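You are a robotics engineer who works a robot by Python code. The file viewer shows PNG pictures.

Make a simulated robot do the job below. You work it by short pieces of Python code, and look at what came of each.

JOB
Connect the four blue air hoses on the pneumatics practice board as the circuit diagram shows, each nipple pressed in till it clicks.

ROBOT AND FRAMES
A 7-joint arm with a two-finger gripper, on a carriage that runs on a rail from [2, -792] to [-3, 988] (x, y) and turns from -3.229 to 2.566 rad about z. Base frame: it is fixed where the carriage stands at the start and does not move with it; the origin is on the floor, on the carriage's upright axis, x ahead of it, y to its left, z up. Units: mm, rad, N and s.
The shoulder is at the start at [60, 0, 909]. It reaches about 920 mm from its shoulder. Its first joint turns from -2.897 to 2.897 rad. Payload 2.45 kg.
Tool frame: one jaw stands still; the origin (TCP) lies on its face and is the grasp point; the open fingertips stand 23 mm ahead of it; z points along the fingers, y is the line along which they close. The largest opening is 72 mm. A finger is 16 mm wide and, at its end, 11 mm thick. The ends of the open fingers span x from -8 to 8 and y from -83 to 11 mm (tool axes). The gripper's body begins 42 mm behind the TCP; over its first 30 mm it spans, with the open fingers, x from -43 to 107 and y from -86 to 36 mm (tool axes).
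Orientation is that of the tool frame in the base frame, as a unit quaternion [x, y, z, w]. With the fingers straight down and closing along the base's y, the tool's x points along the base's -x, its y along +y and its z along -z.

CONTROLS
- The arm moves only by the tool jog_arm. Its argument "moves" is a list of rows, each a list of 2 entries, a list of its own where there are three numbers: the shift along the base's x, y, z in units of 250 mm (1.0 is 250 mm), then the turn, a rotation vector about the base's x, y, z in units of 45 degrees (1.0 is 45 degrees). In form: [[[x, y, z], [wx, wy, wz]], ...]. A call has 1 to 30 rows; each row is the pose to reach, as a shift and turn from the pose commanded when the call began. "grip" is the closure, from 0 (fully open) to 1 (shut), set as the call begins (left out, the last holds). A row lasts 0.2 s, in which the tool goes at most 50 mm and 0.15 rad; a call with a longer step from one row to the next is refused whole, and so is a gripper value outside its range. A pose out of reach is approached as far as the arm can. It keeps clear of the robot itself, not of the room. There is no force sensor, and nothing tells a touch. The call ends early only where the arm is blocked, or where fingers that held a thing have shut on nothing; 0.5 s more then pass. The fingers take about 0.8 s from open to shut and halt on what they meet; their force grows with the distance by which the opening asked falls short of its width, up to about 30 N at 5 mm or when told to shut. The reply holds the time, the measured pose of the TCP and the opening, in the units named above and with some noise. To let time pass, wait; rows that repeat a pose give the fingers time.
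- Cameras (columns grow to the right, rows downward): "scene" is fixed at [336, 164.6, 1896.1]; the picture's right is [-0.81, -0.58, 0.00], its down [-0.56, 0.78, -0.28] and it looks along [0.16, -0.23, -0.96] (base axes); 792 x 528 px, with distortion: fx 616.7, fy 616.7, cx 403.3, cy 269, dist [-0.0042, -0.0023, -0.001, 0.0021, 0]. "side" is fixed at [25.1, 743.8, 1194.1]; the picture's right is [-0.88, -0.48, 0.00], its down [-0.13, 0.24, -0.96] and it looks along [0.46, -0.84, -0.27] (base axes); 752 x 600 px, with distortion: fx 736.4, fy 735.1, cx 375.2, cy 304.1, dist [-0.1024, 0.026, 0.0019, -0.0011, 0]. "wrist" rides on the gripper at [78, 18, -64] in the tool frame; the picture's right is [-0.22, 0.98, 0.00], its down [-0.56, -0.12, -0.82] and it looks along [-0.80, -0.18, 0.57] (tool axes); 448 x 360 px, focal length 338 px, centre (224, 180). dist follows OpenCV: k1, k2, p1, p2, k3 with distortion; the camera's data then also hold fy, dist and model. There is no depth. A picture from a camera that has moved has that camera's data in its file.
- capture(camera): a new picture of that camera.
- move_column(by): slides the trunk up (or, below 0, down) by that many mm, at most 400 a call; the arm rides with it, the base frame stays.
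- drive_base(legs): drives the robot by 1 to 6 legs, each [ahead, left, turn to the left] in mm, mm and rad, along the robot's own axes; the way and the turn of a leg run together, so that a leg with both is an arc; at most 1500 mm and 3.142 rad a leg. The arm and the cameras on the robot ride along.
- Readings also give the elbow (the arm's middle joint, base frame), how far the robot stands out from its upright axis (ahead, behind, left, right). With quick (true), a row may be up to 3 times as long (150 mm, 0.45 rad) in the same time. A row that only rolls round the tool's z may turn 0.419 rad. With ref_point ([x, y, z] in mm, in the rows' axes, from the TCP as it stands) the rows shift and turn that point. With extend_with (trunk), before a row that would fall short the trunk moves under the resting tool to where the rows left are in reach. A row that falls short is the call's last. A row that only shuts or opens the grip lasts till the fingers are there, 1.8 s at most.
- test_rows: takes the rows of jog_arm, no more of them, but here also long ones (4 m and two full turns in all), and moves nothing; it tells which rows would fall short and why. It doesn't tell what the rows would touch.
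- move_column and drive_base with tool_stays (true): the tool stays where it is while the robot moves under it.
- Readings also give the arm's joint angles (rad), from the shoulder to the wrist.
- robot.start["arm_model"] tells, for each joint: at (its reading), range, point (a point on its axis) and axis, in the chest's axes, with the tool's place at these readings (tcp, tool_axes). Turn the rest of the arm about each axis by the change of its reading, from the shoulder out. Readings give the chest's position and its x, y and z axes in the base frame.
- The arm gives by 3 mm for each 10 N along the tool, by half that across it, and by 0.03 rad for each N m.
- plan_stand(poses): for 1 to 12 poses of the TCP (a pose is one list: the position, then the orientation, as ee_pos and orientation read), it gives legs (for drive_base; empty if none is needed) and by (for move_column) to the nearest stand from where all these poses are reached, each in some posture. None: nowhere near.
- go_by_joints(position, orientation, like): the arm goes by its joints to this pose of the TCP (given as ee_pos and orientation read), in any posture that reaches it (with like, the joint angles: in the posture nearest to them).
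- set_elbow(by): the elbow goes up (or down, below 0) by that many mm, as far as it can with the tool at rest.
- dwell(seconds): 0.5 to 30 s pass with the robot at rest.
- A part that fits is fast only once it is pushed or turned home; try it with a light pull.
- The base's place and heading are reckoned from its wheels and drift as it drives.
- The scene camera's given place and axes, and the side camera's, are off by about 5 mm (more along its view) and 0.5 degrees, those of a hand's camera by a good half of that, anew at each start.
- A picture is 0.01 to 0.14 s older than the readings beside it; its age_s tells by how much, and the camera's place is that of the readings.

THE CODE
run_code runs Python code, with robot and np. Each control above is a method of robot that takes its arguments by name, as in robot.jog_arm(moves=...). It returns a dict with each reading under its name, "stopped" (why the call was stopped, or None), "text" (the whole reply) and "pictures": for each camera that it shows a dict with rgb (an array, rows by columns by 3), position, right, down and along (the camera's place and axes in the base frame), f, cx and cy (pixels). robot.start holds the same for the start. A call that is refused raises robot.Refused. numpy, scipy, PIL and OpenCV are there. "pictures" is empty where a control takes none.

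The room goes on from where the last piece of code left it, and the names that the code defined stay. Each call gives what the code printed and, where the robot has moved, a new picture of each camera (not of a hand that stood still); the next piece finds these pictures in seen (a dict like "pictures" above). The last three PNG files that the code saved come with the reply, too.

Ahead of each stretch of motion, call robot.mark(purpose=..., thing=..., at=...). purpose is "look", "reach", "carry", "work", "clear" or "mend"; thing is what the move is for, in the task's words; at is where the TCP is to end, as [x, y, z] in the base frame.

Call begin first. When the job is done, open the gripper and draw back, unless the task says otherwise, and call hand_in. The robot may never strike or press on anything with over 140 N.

Request:
begin()

```text
The code runs in /workdir/runs/start0.
time_s: 0.0
ee_pos: [312.6, -323.4, 1093.8]
orientation: [0.0, 1.0, 0.0, 0.0]
grip_width: 71.8
joint angles: [1.169, 0.124, 0.295, 1.669, -0.52, 1.618, -1.351]
elbow: [104.6, -75.2, 1305.9]
trunk travel left (down, up): [-392.0, 198.0]
robot x, y, heading: [-0.6, -0.4, 0.004]
stands out: [372.0, 228.0, 1198.0, 1002.0]
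chest position: [-0.8, 0.1, 909.0]
chest axes: [[1.0, 0.0, 0.0], [0.0, 1.0, 0.0], [0.0, 0.0, 1.0]]
at 0 s; pictures: scene, wrist, side
```

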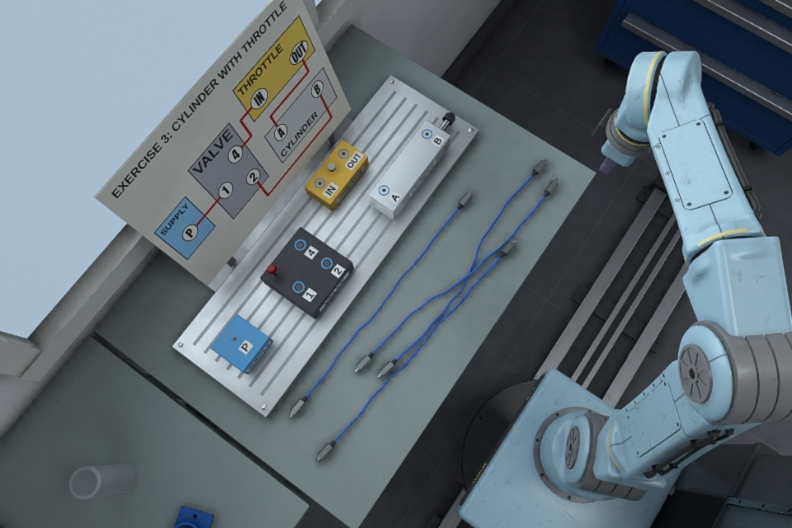

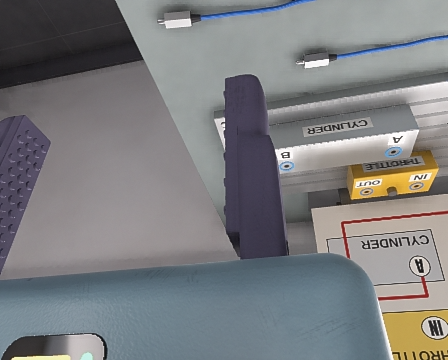

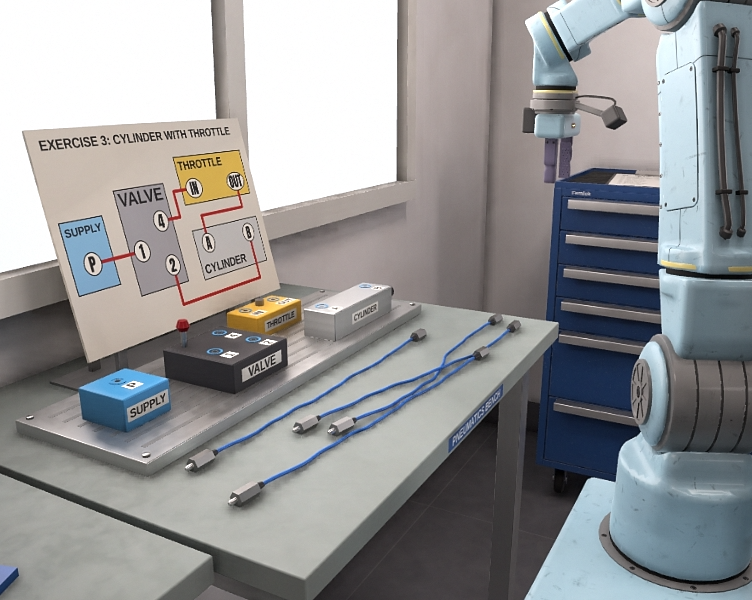

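```python
import cv2, numpy as np
from PIL import Image
s=robot.start
print(s.keys())
print(s['text'])
print(s['arm_model'])
for k,p in s['pictures'].items():
    print(k,{a:b for a,b in p.items() if a!='rgb'},p['rgb'].shape)
def crop(img,x0,y0,x1,y1,k,name):
    im=cv2.resize(np.ascontiguousarray(img[y0:y1,x0:x1]),None,fx=k,fy=k,interpolation=cv2.INTER_CUBIC)
    Image.fromarray(np.clip(im,0,255).astype(np.uint8)).save(name)
crop(s['pictures']['scene']['rgb'],160,60,600,480,3,'a.png')
crop(s['pictures']['side']['rgb'],0,260,560,520,3,'b.png')
crop(s['pictures']['wrist']['rgb'],0,0,448,360,3,'c.png')
```

```text
dict_keys(['stopped', 'text', 'time_s', 'ee_pos', 'orientation', 'grip_width', 'joint angles', 'elbow', 'trunk travel left (down, up)', 'robot x, y, heading', 'stands out', 'chest position', 'chest axes', 'pictures', 'arm_model'])
time_s: 0.0
ee_pos: [312.6, -323.4, 1093.8]
orientation: [0.0, 1.0, 0.0, 0.0]
grip_width: 71.8
joint angles: [1.169, 0.124, 0.295, 1.669, -0.52, 1.618, -1.351]
elbow: [104.6, -75.2, 1305.9]
trunk travel left (down, up): [-392.0, 198.0]
robot x, y, heading: [-0.6, -0.4, 0.004]
stands out: [372.0, 228.0, 1198.0, 1002.0]
chest position: [-0.8, 0.1, 909.0]
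chest axes: [[1.0, 0.0, 0.0], [0.0, 1.0, 0.0], [0.0, 0.0, 1.0]]
{'at': [1.16885, 0.12339, 0.29496, 1.66888, -0.51976, 1.61844, -1.35106], 'range': [[-2.86234, 2.86234], [-1.46608, 2.05949], [-2.56563, 2.56563], [0.03491, 2.56563], [-2.86234, 2.86234], [-2.86234, 2.86234], [-3.00197, 3.00197]], 'point': [[60.0, 0.0, -168.4], [60.0, 0.0, 0.0], [65.9, -13.8, 120.8], [104.0, -75.1, 398.3], [173.7, -159.5, 413.4], [312.8, -323.8, 366.2], [312.8, -323.8, 296.2]], 'axis': [[0.0, 0.0, -1.0], [0.9203, 0.3912, 0.0], [0.0482, -0.1133, 0.9924], [0.7677, 0.6399, 0.0358], [0.6313, -0.7454, -0.2144], [0.8452, 0.1886, -0.5001], [0.0, 0.0, -1.0]], 'slides': [False, False, False, False, False, False, False], 'tcp': [312.9, -323.8, 184.6], 'tool_axes': [[-1.0, 0.0001, 0.0], [0.0001, 1.0, 0.0], [0.0, 0.0, -1.0]]}
scene {'position': array([ 336. ,  164.6, 1896.1]), 'right': array([-0.8142, -0.5805,  0.    ]), 'down': array([-0.5576,  0.7821, -0.2781]), 'along': array([ 0.1614, -0.2264, -0.9606]), 'f': 616.7, 'cx': 403.3, 'cy': 269.0, 'fy': 616.7, 'dist': array([-0.0042, -0.0023, -0.001 ,  0.0021,  0.    ]), 'model': 'radial', 'age_s': 0.089} (528, 792, 3)
wrist {'position': array([ 234.2, -307.4, 1156.3]), 'right': array([ 0.2172,  0.9761, -0.    ]), 'down': array([ 0.5585, -0.1243,  0.8201]), 'along': array([ 0.8006, -0.1782, -0.5722]), 'f': 338.4, 'cx': 224.0, 'cy': 180.0, 'age_s': 0.023} (360, 448, 3)
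side {'position': array([  25.1,  743.8, 1194.1]), 'right': array([-0.8763, -0.4817,  0.    ]), 'down': array([-0.1324,  0.2408, -0.9615]), 'along': array([ 0.4632, -0.8426, -0.2747]), 'f': 736.4, 'cx': 375.2, 'cy': 304.1, 'fy': 735.1, 'dist': array([-0.1024,  0.026 ,  0.0019, -0.0011,  0.    ]), 'model': 'radial', 'age_s': 0.064} (600, 752, 3)
at 0 s; pictures: a.png, b.png, c.png
```

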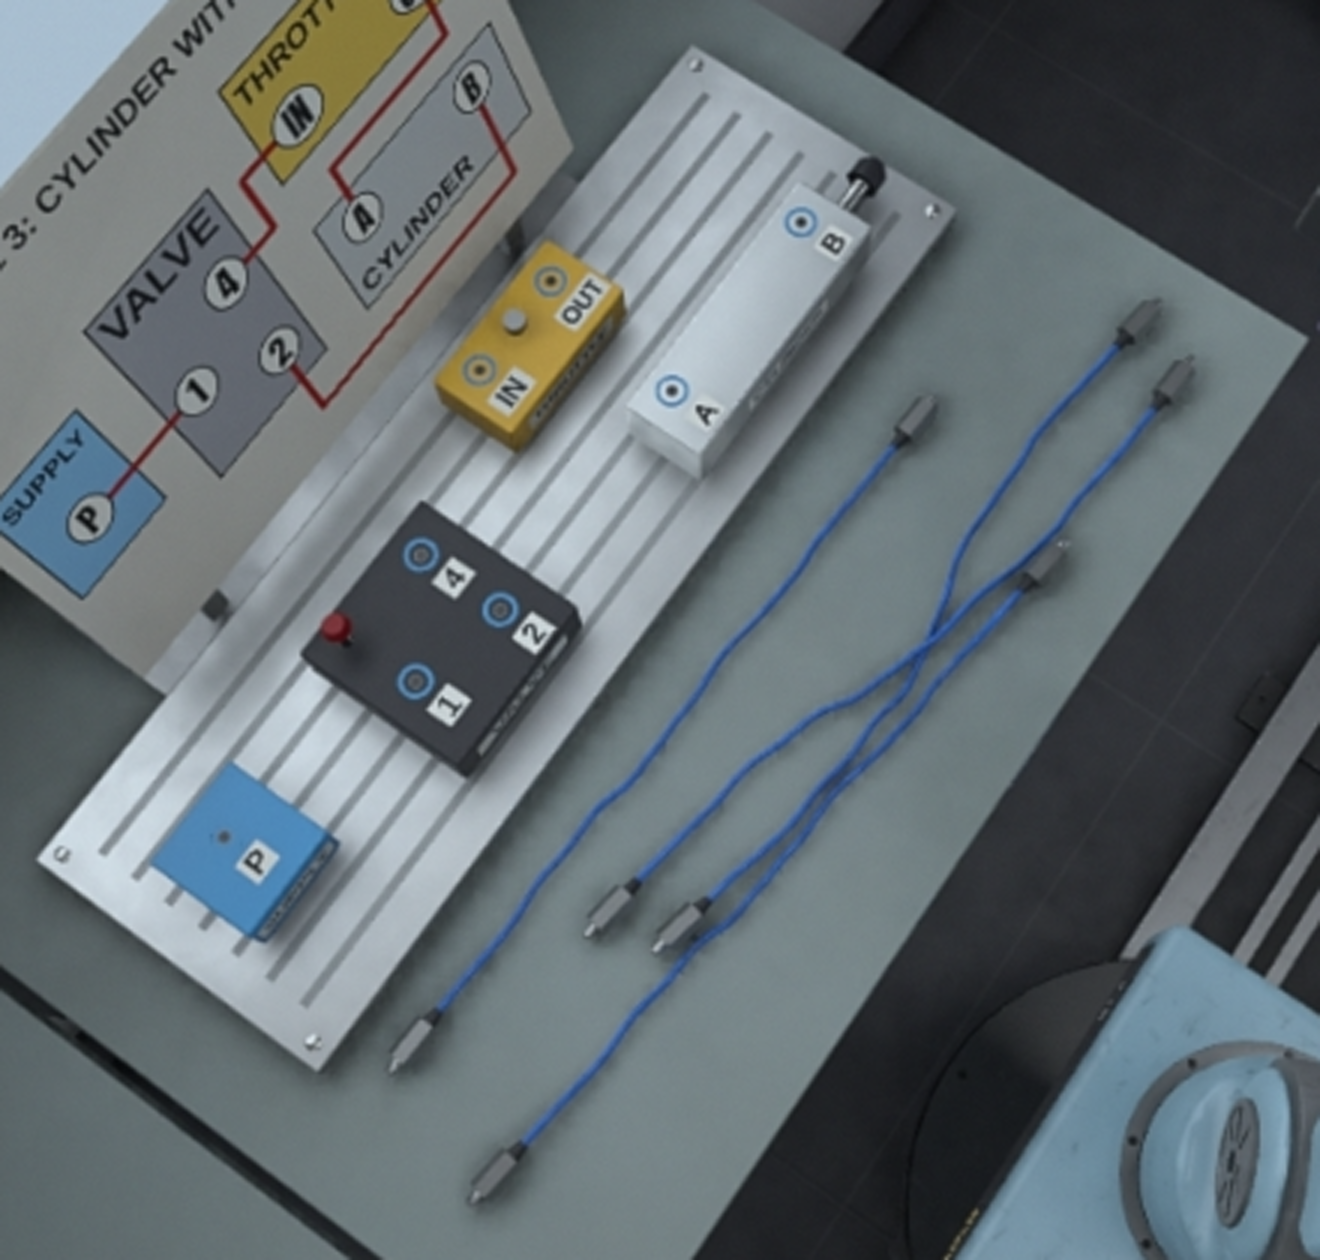

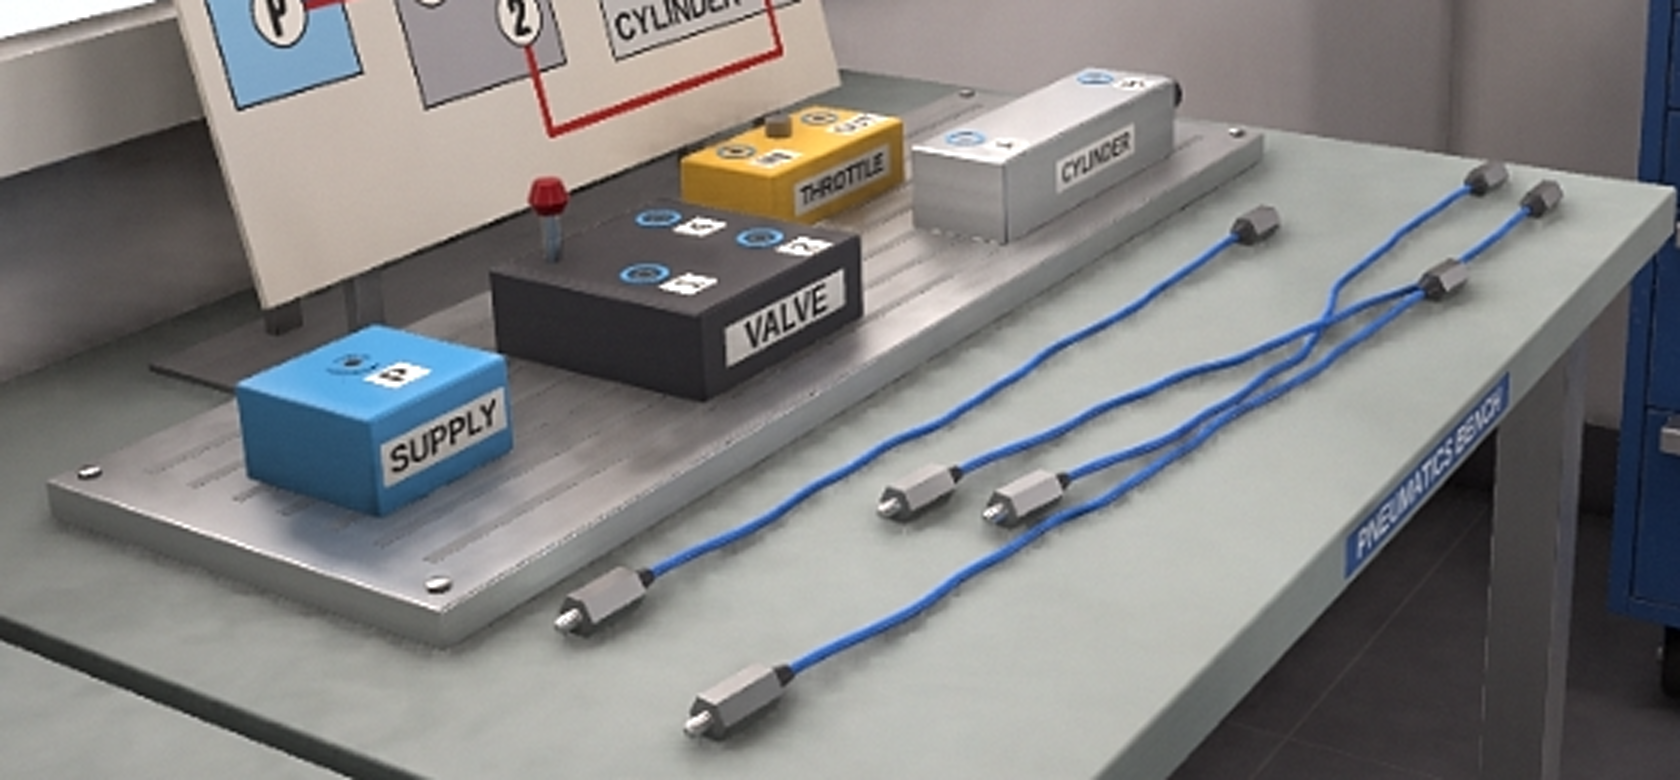

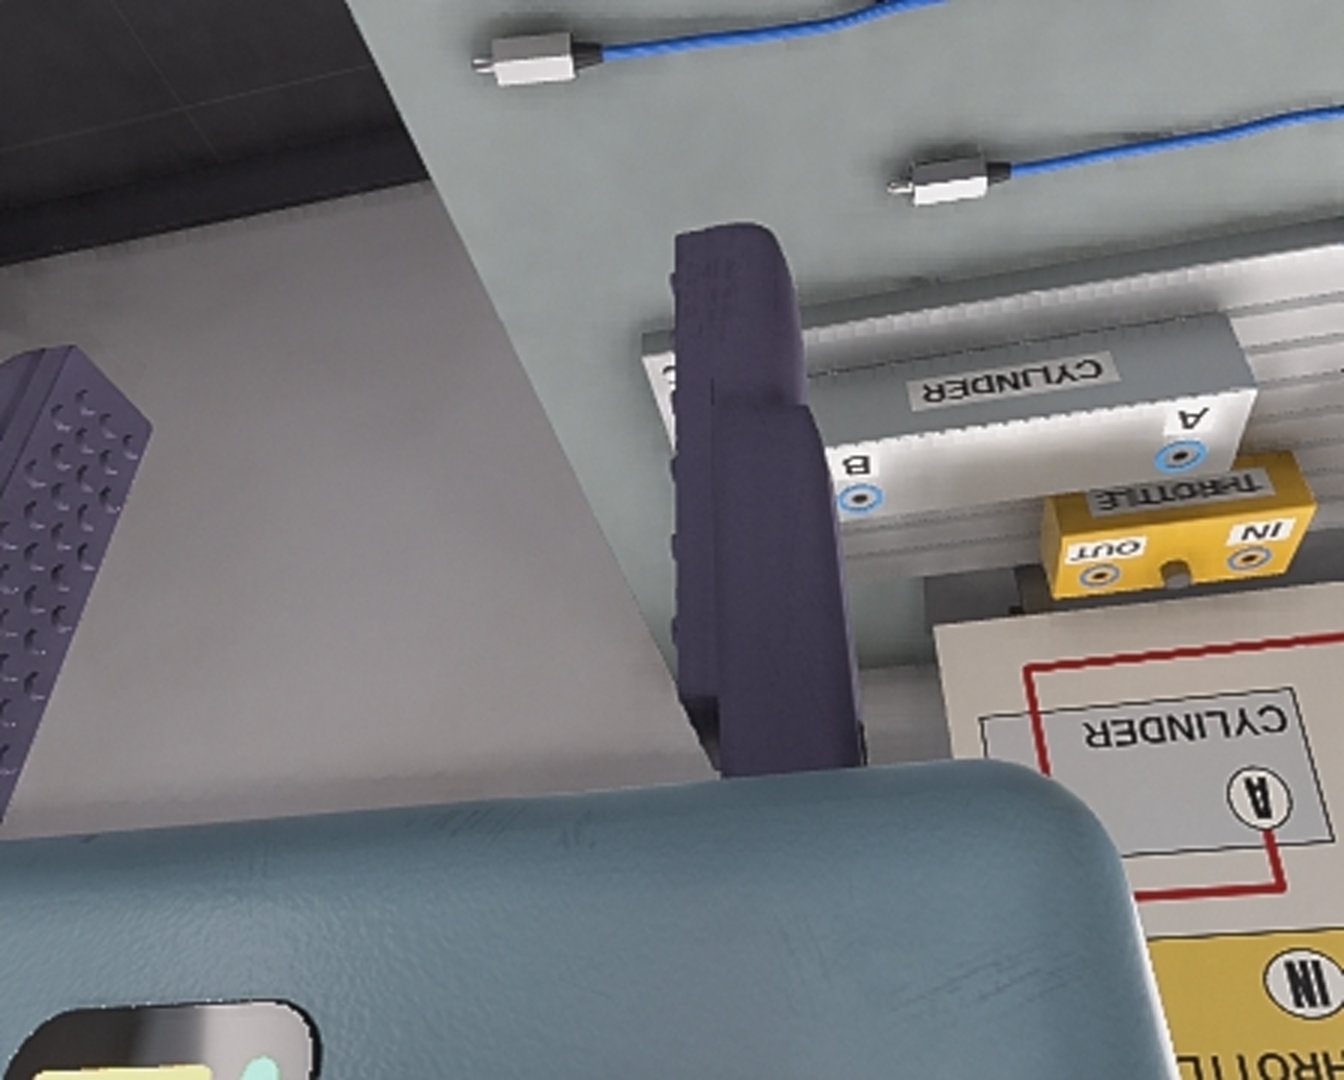

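```python
from scipy.spatial.transform import Rotation as R
def avg(cam,n=8):
    L=[];
    for i in range(n):
        r=robot.capture(camera=cam); p=r['pictures'][cam]; L.append(p)
    q=dict(L[-1]); q['rgb']=np.mean([l['rgb'].astype(np.float32) for l in L],0)
    for k in ['position','right','down','along']:
        q[k]=np.mean([l[k] for l in L],0)
    return q,r
S0,r=avg('scene',12); print(r['text']); D0,_=avg('side',12); W0,r=avg('wrist',12); print(r['text'])
print({a:b for a,b in W0.items() if a!='rgb'})
crop(S0['rgb'],280,100,480,240,7,'a.png')
crop(S0['rgb'],190,215,390,385,7,'b.png')
crop(D0['rgb'],60,270,410,440,5,'c.png')
```

```text
taken
taken
{'position': array([ 234.2, -307.4, 1156.3]), 'right': array([0.2172, 0.9761, 0.    ]), 'down': array([ 0.5585, -0.1243,  0.8201]), 'along': array([ 0.8006, -0.1782, -0.5722]), 'f': 338.4, 'cx': 224.0, 'cy': 180.0, 'age_s': 0.023}
at 0 s; pictures: a.png, b.png, c.png
```

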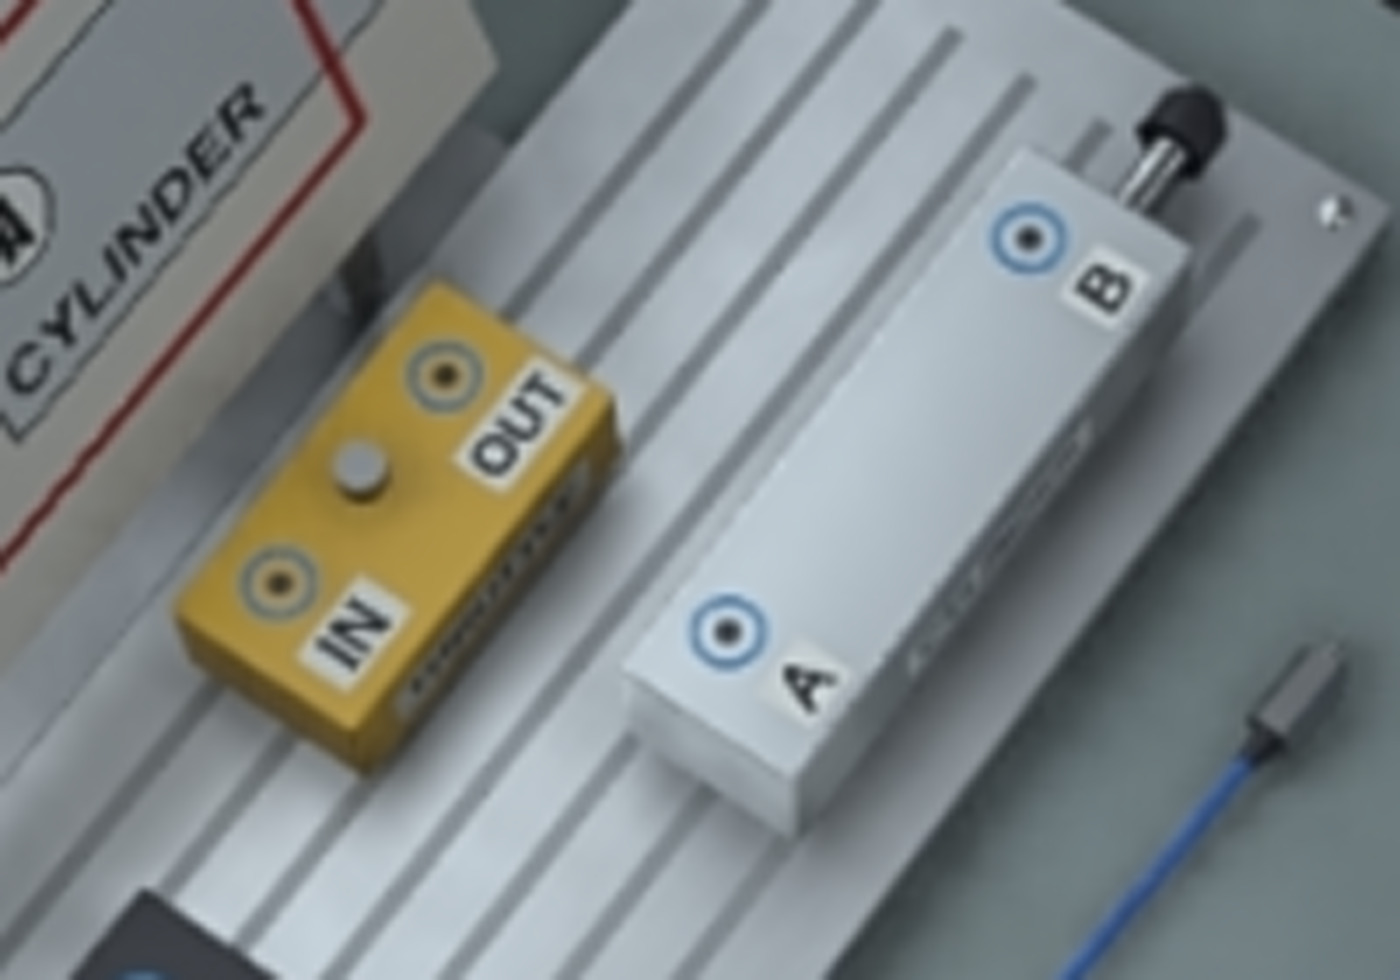

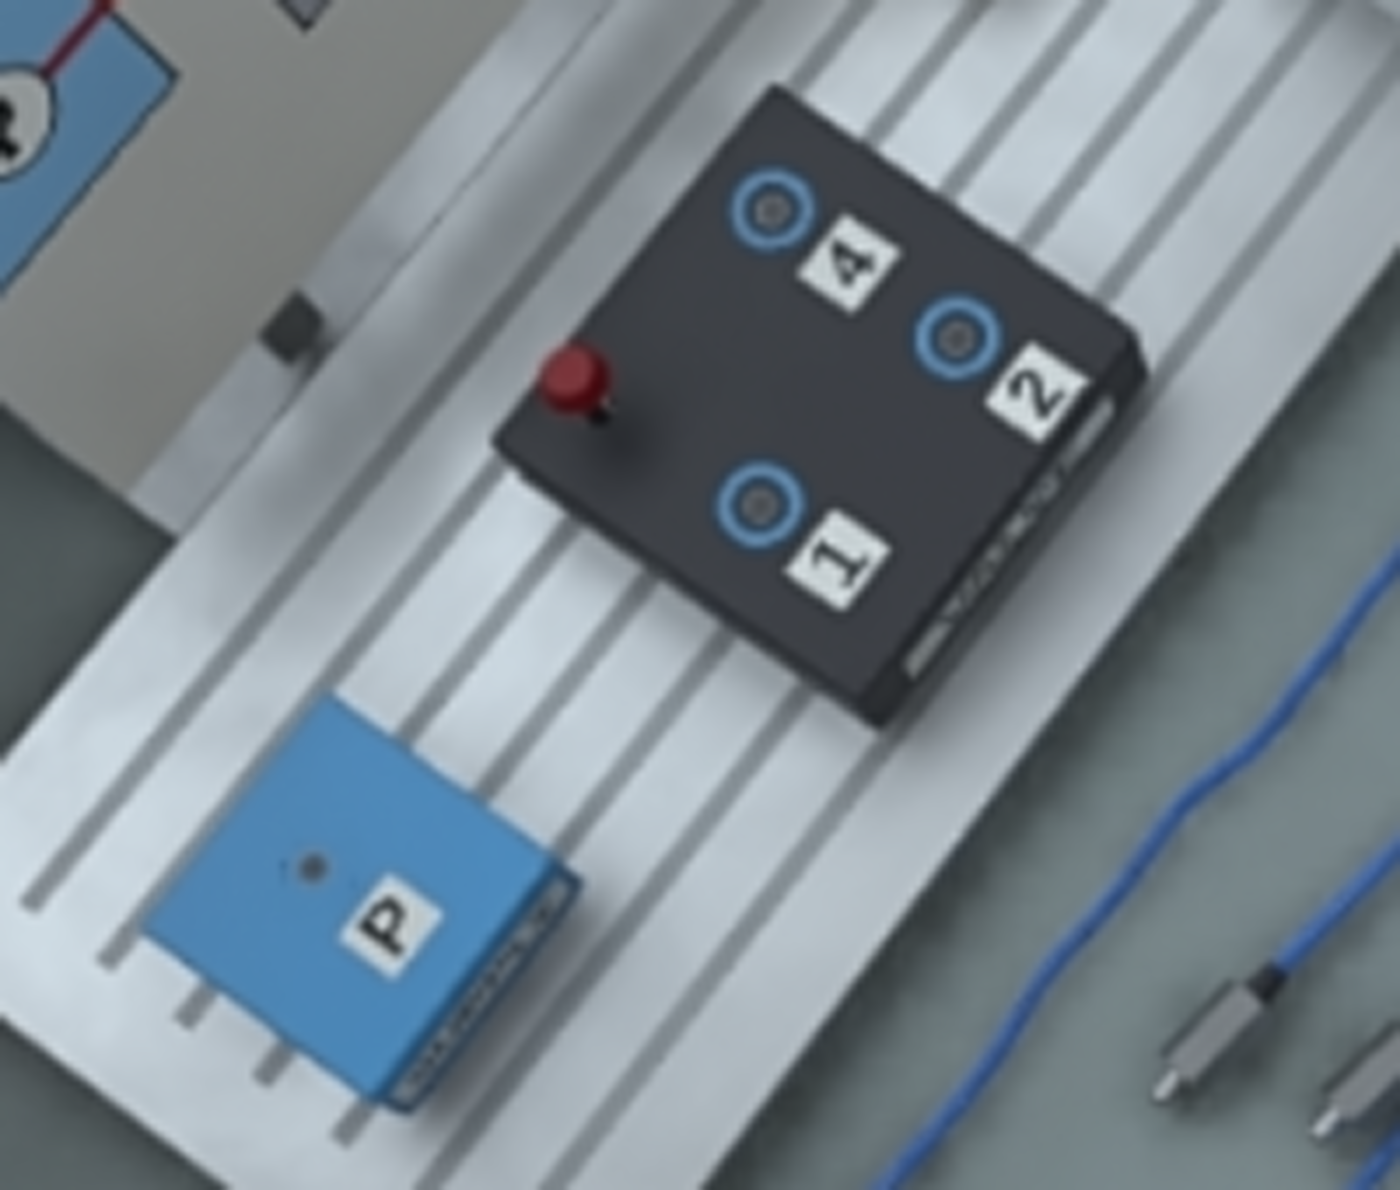

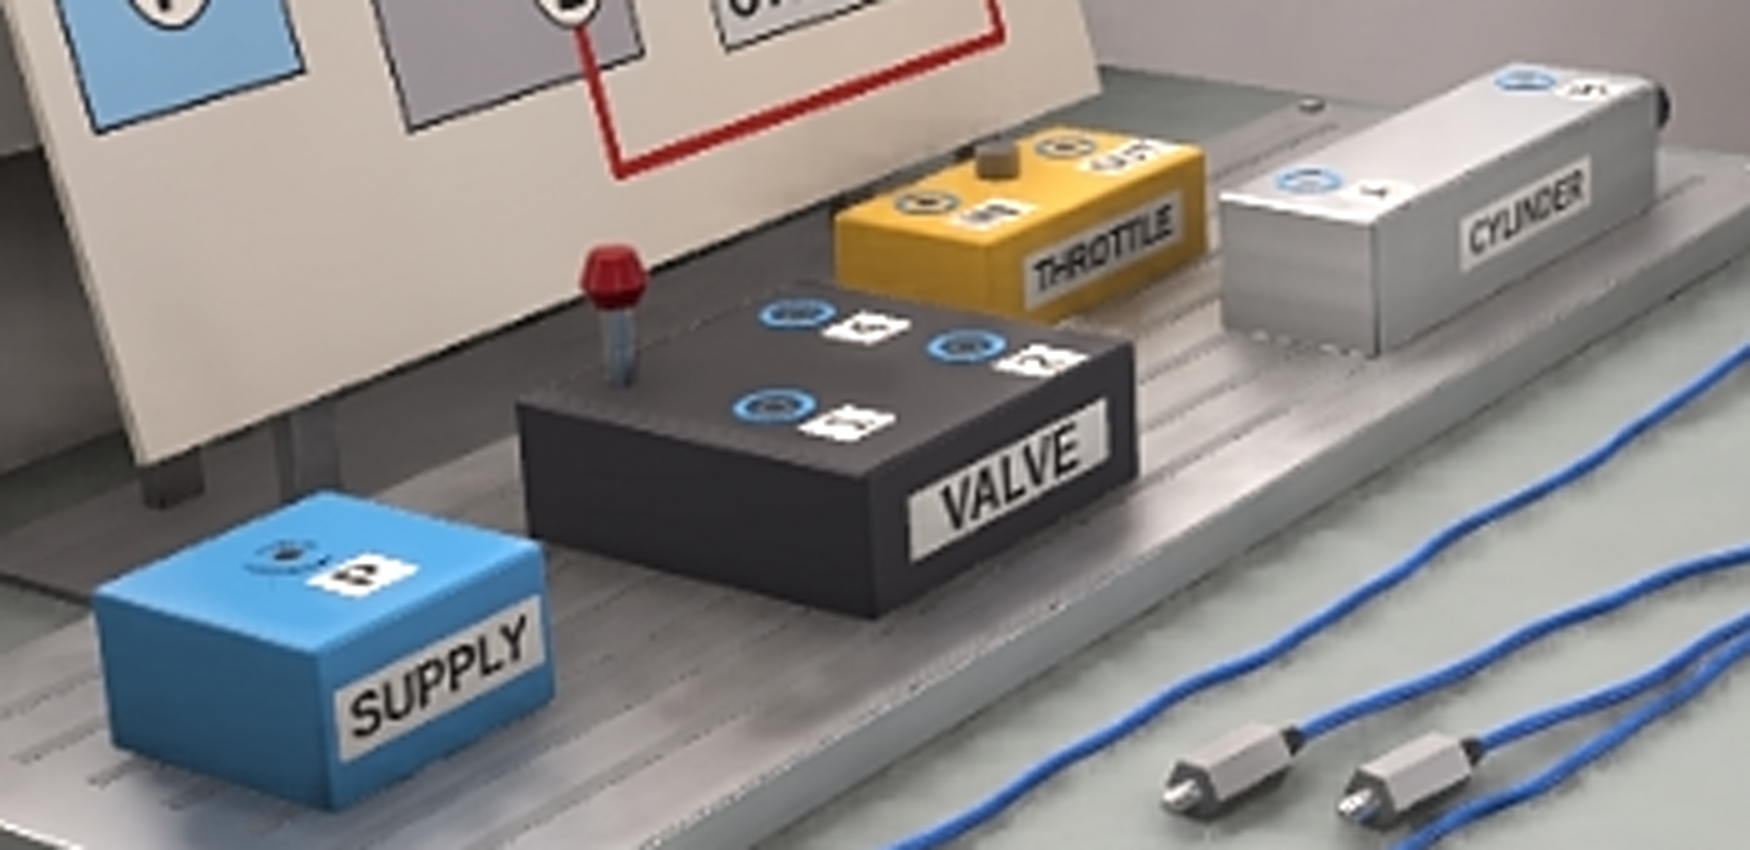

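```python
crop(S0['rgb'],440,145,580,285,9,'a.png')
crop(S0['rgb'],275,335,415,475,9,'b.png')
crop(D0['rgb'],170,300,540,520,5,'c.png')
```

```text
at 0 s; pictures: a.png, b.png, c.png
```

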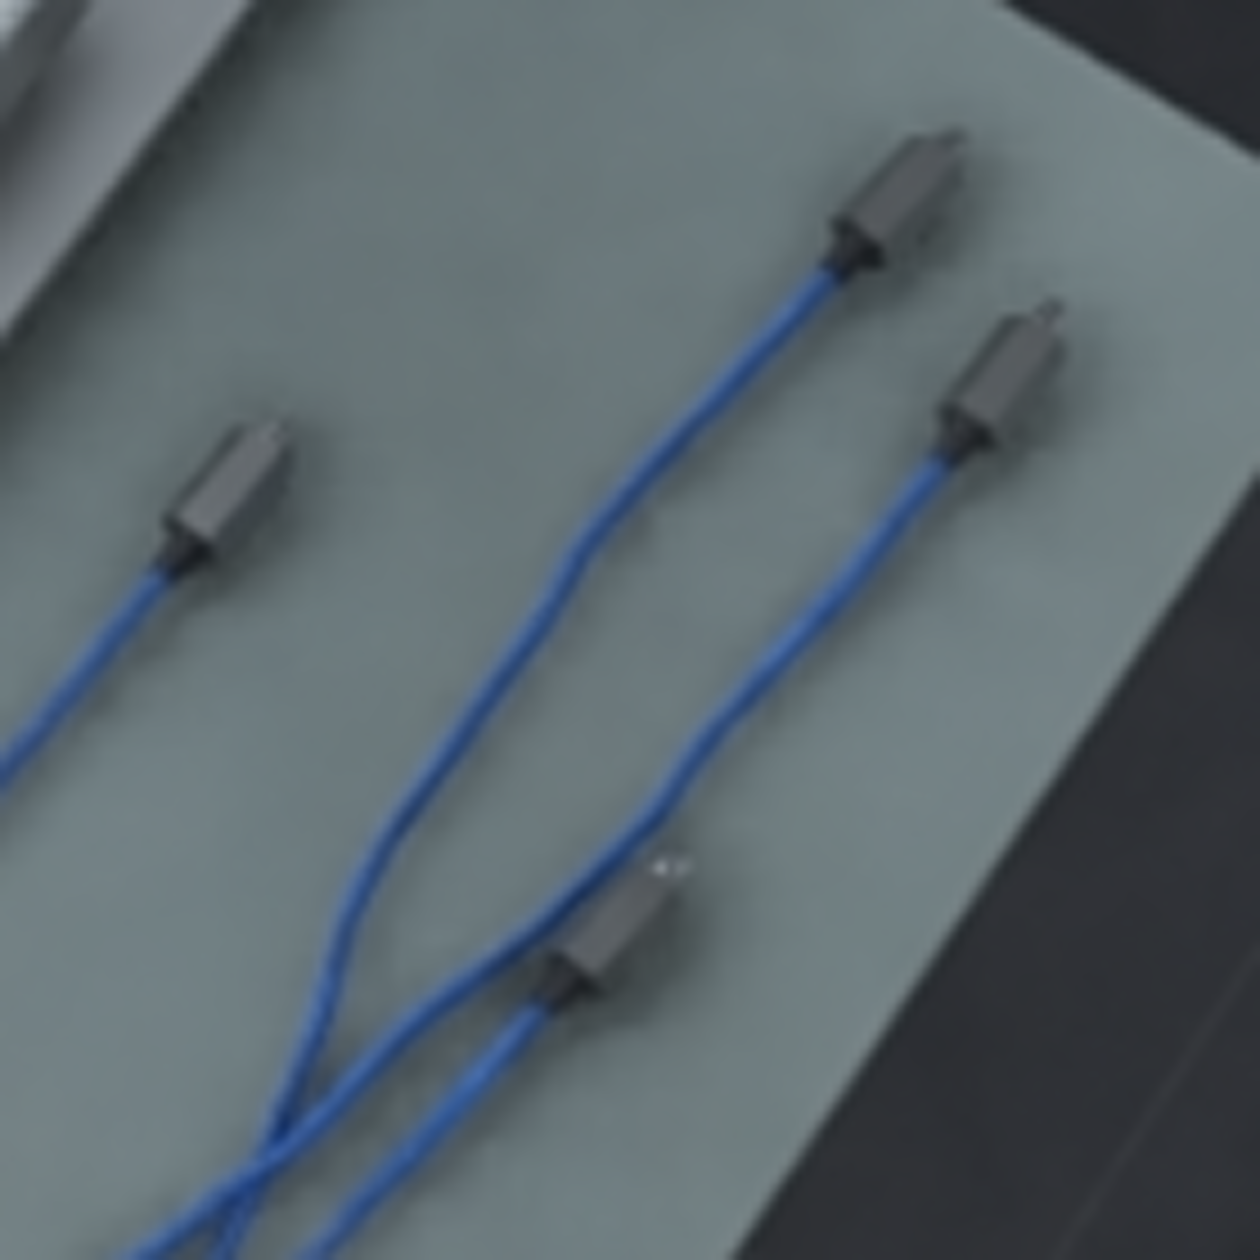

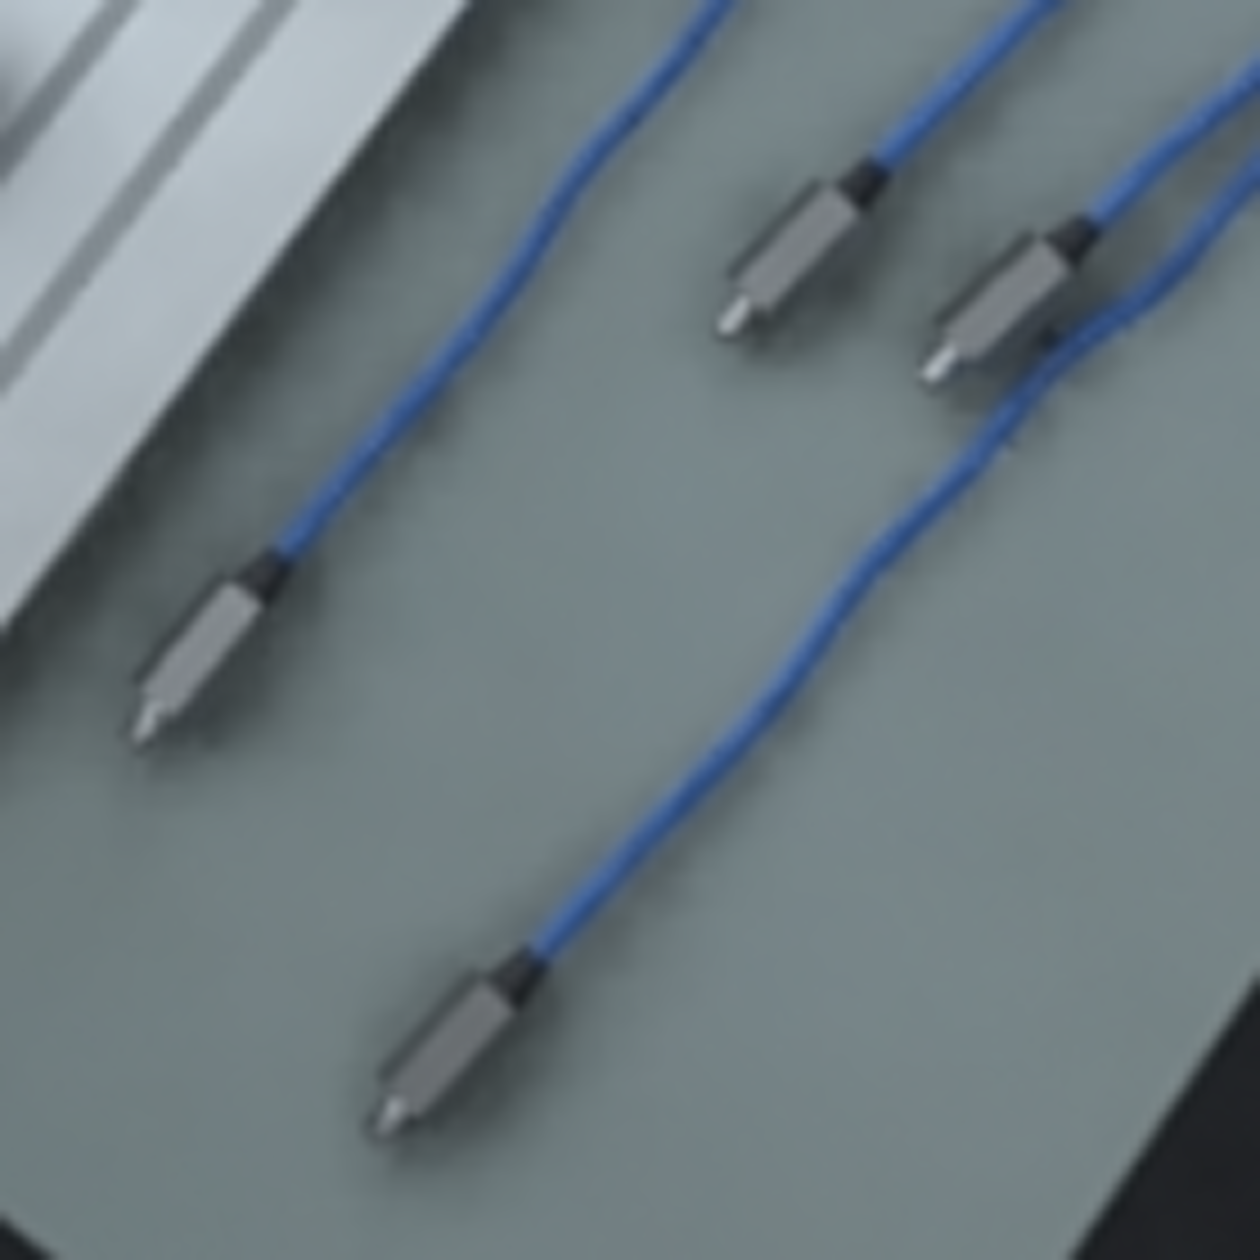

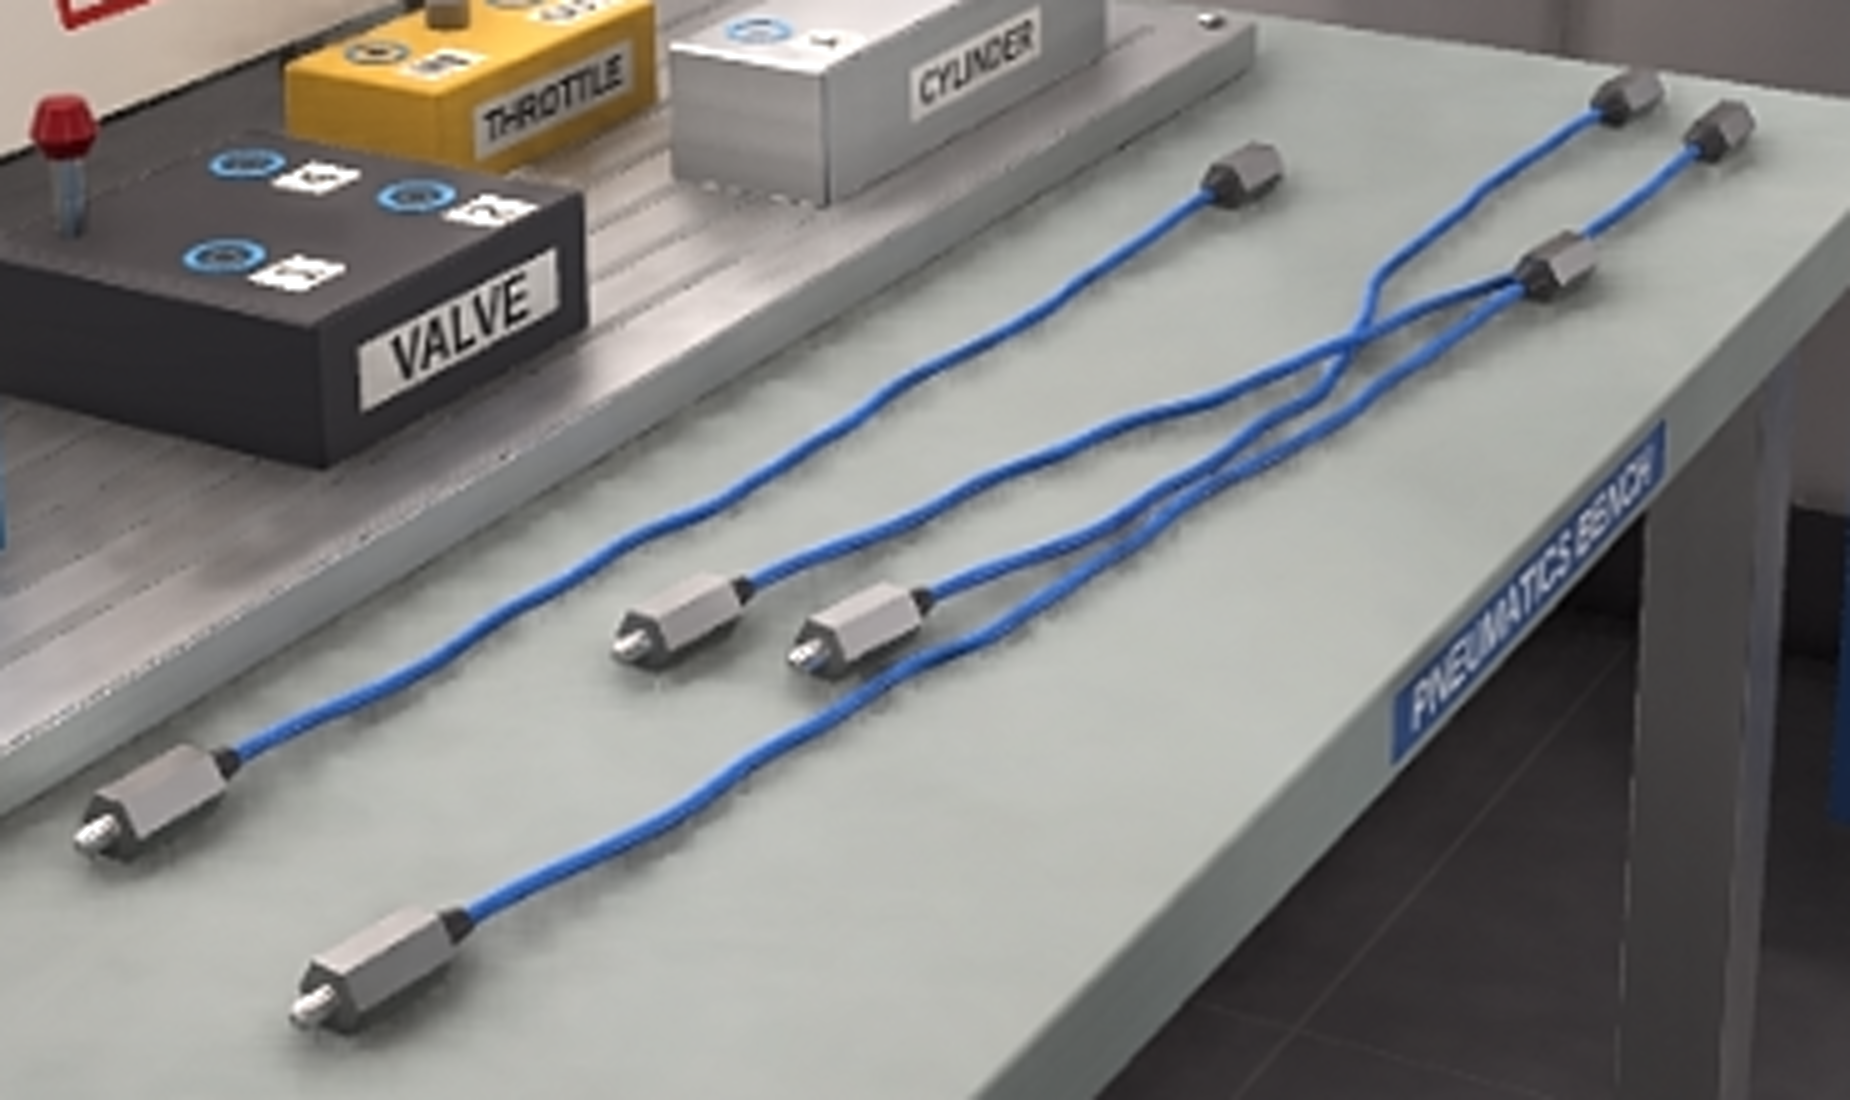

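```python
crop(W0['rgb'],140,0,350,90,8,'a.png')
crop(W0['rgb'],260,100,448,230,8,'b.png')
crop(D0['rgb'],380,305,540,425,10,'c.png')
```

```text
at 0 s; pictures: a.png, b.png, c.png
```

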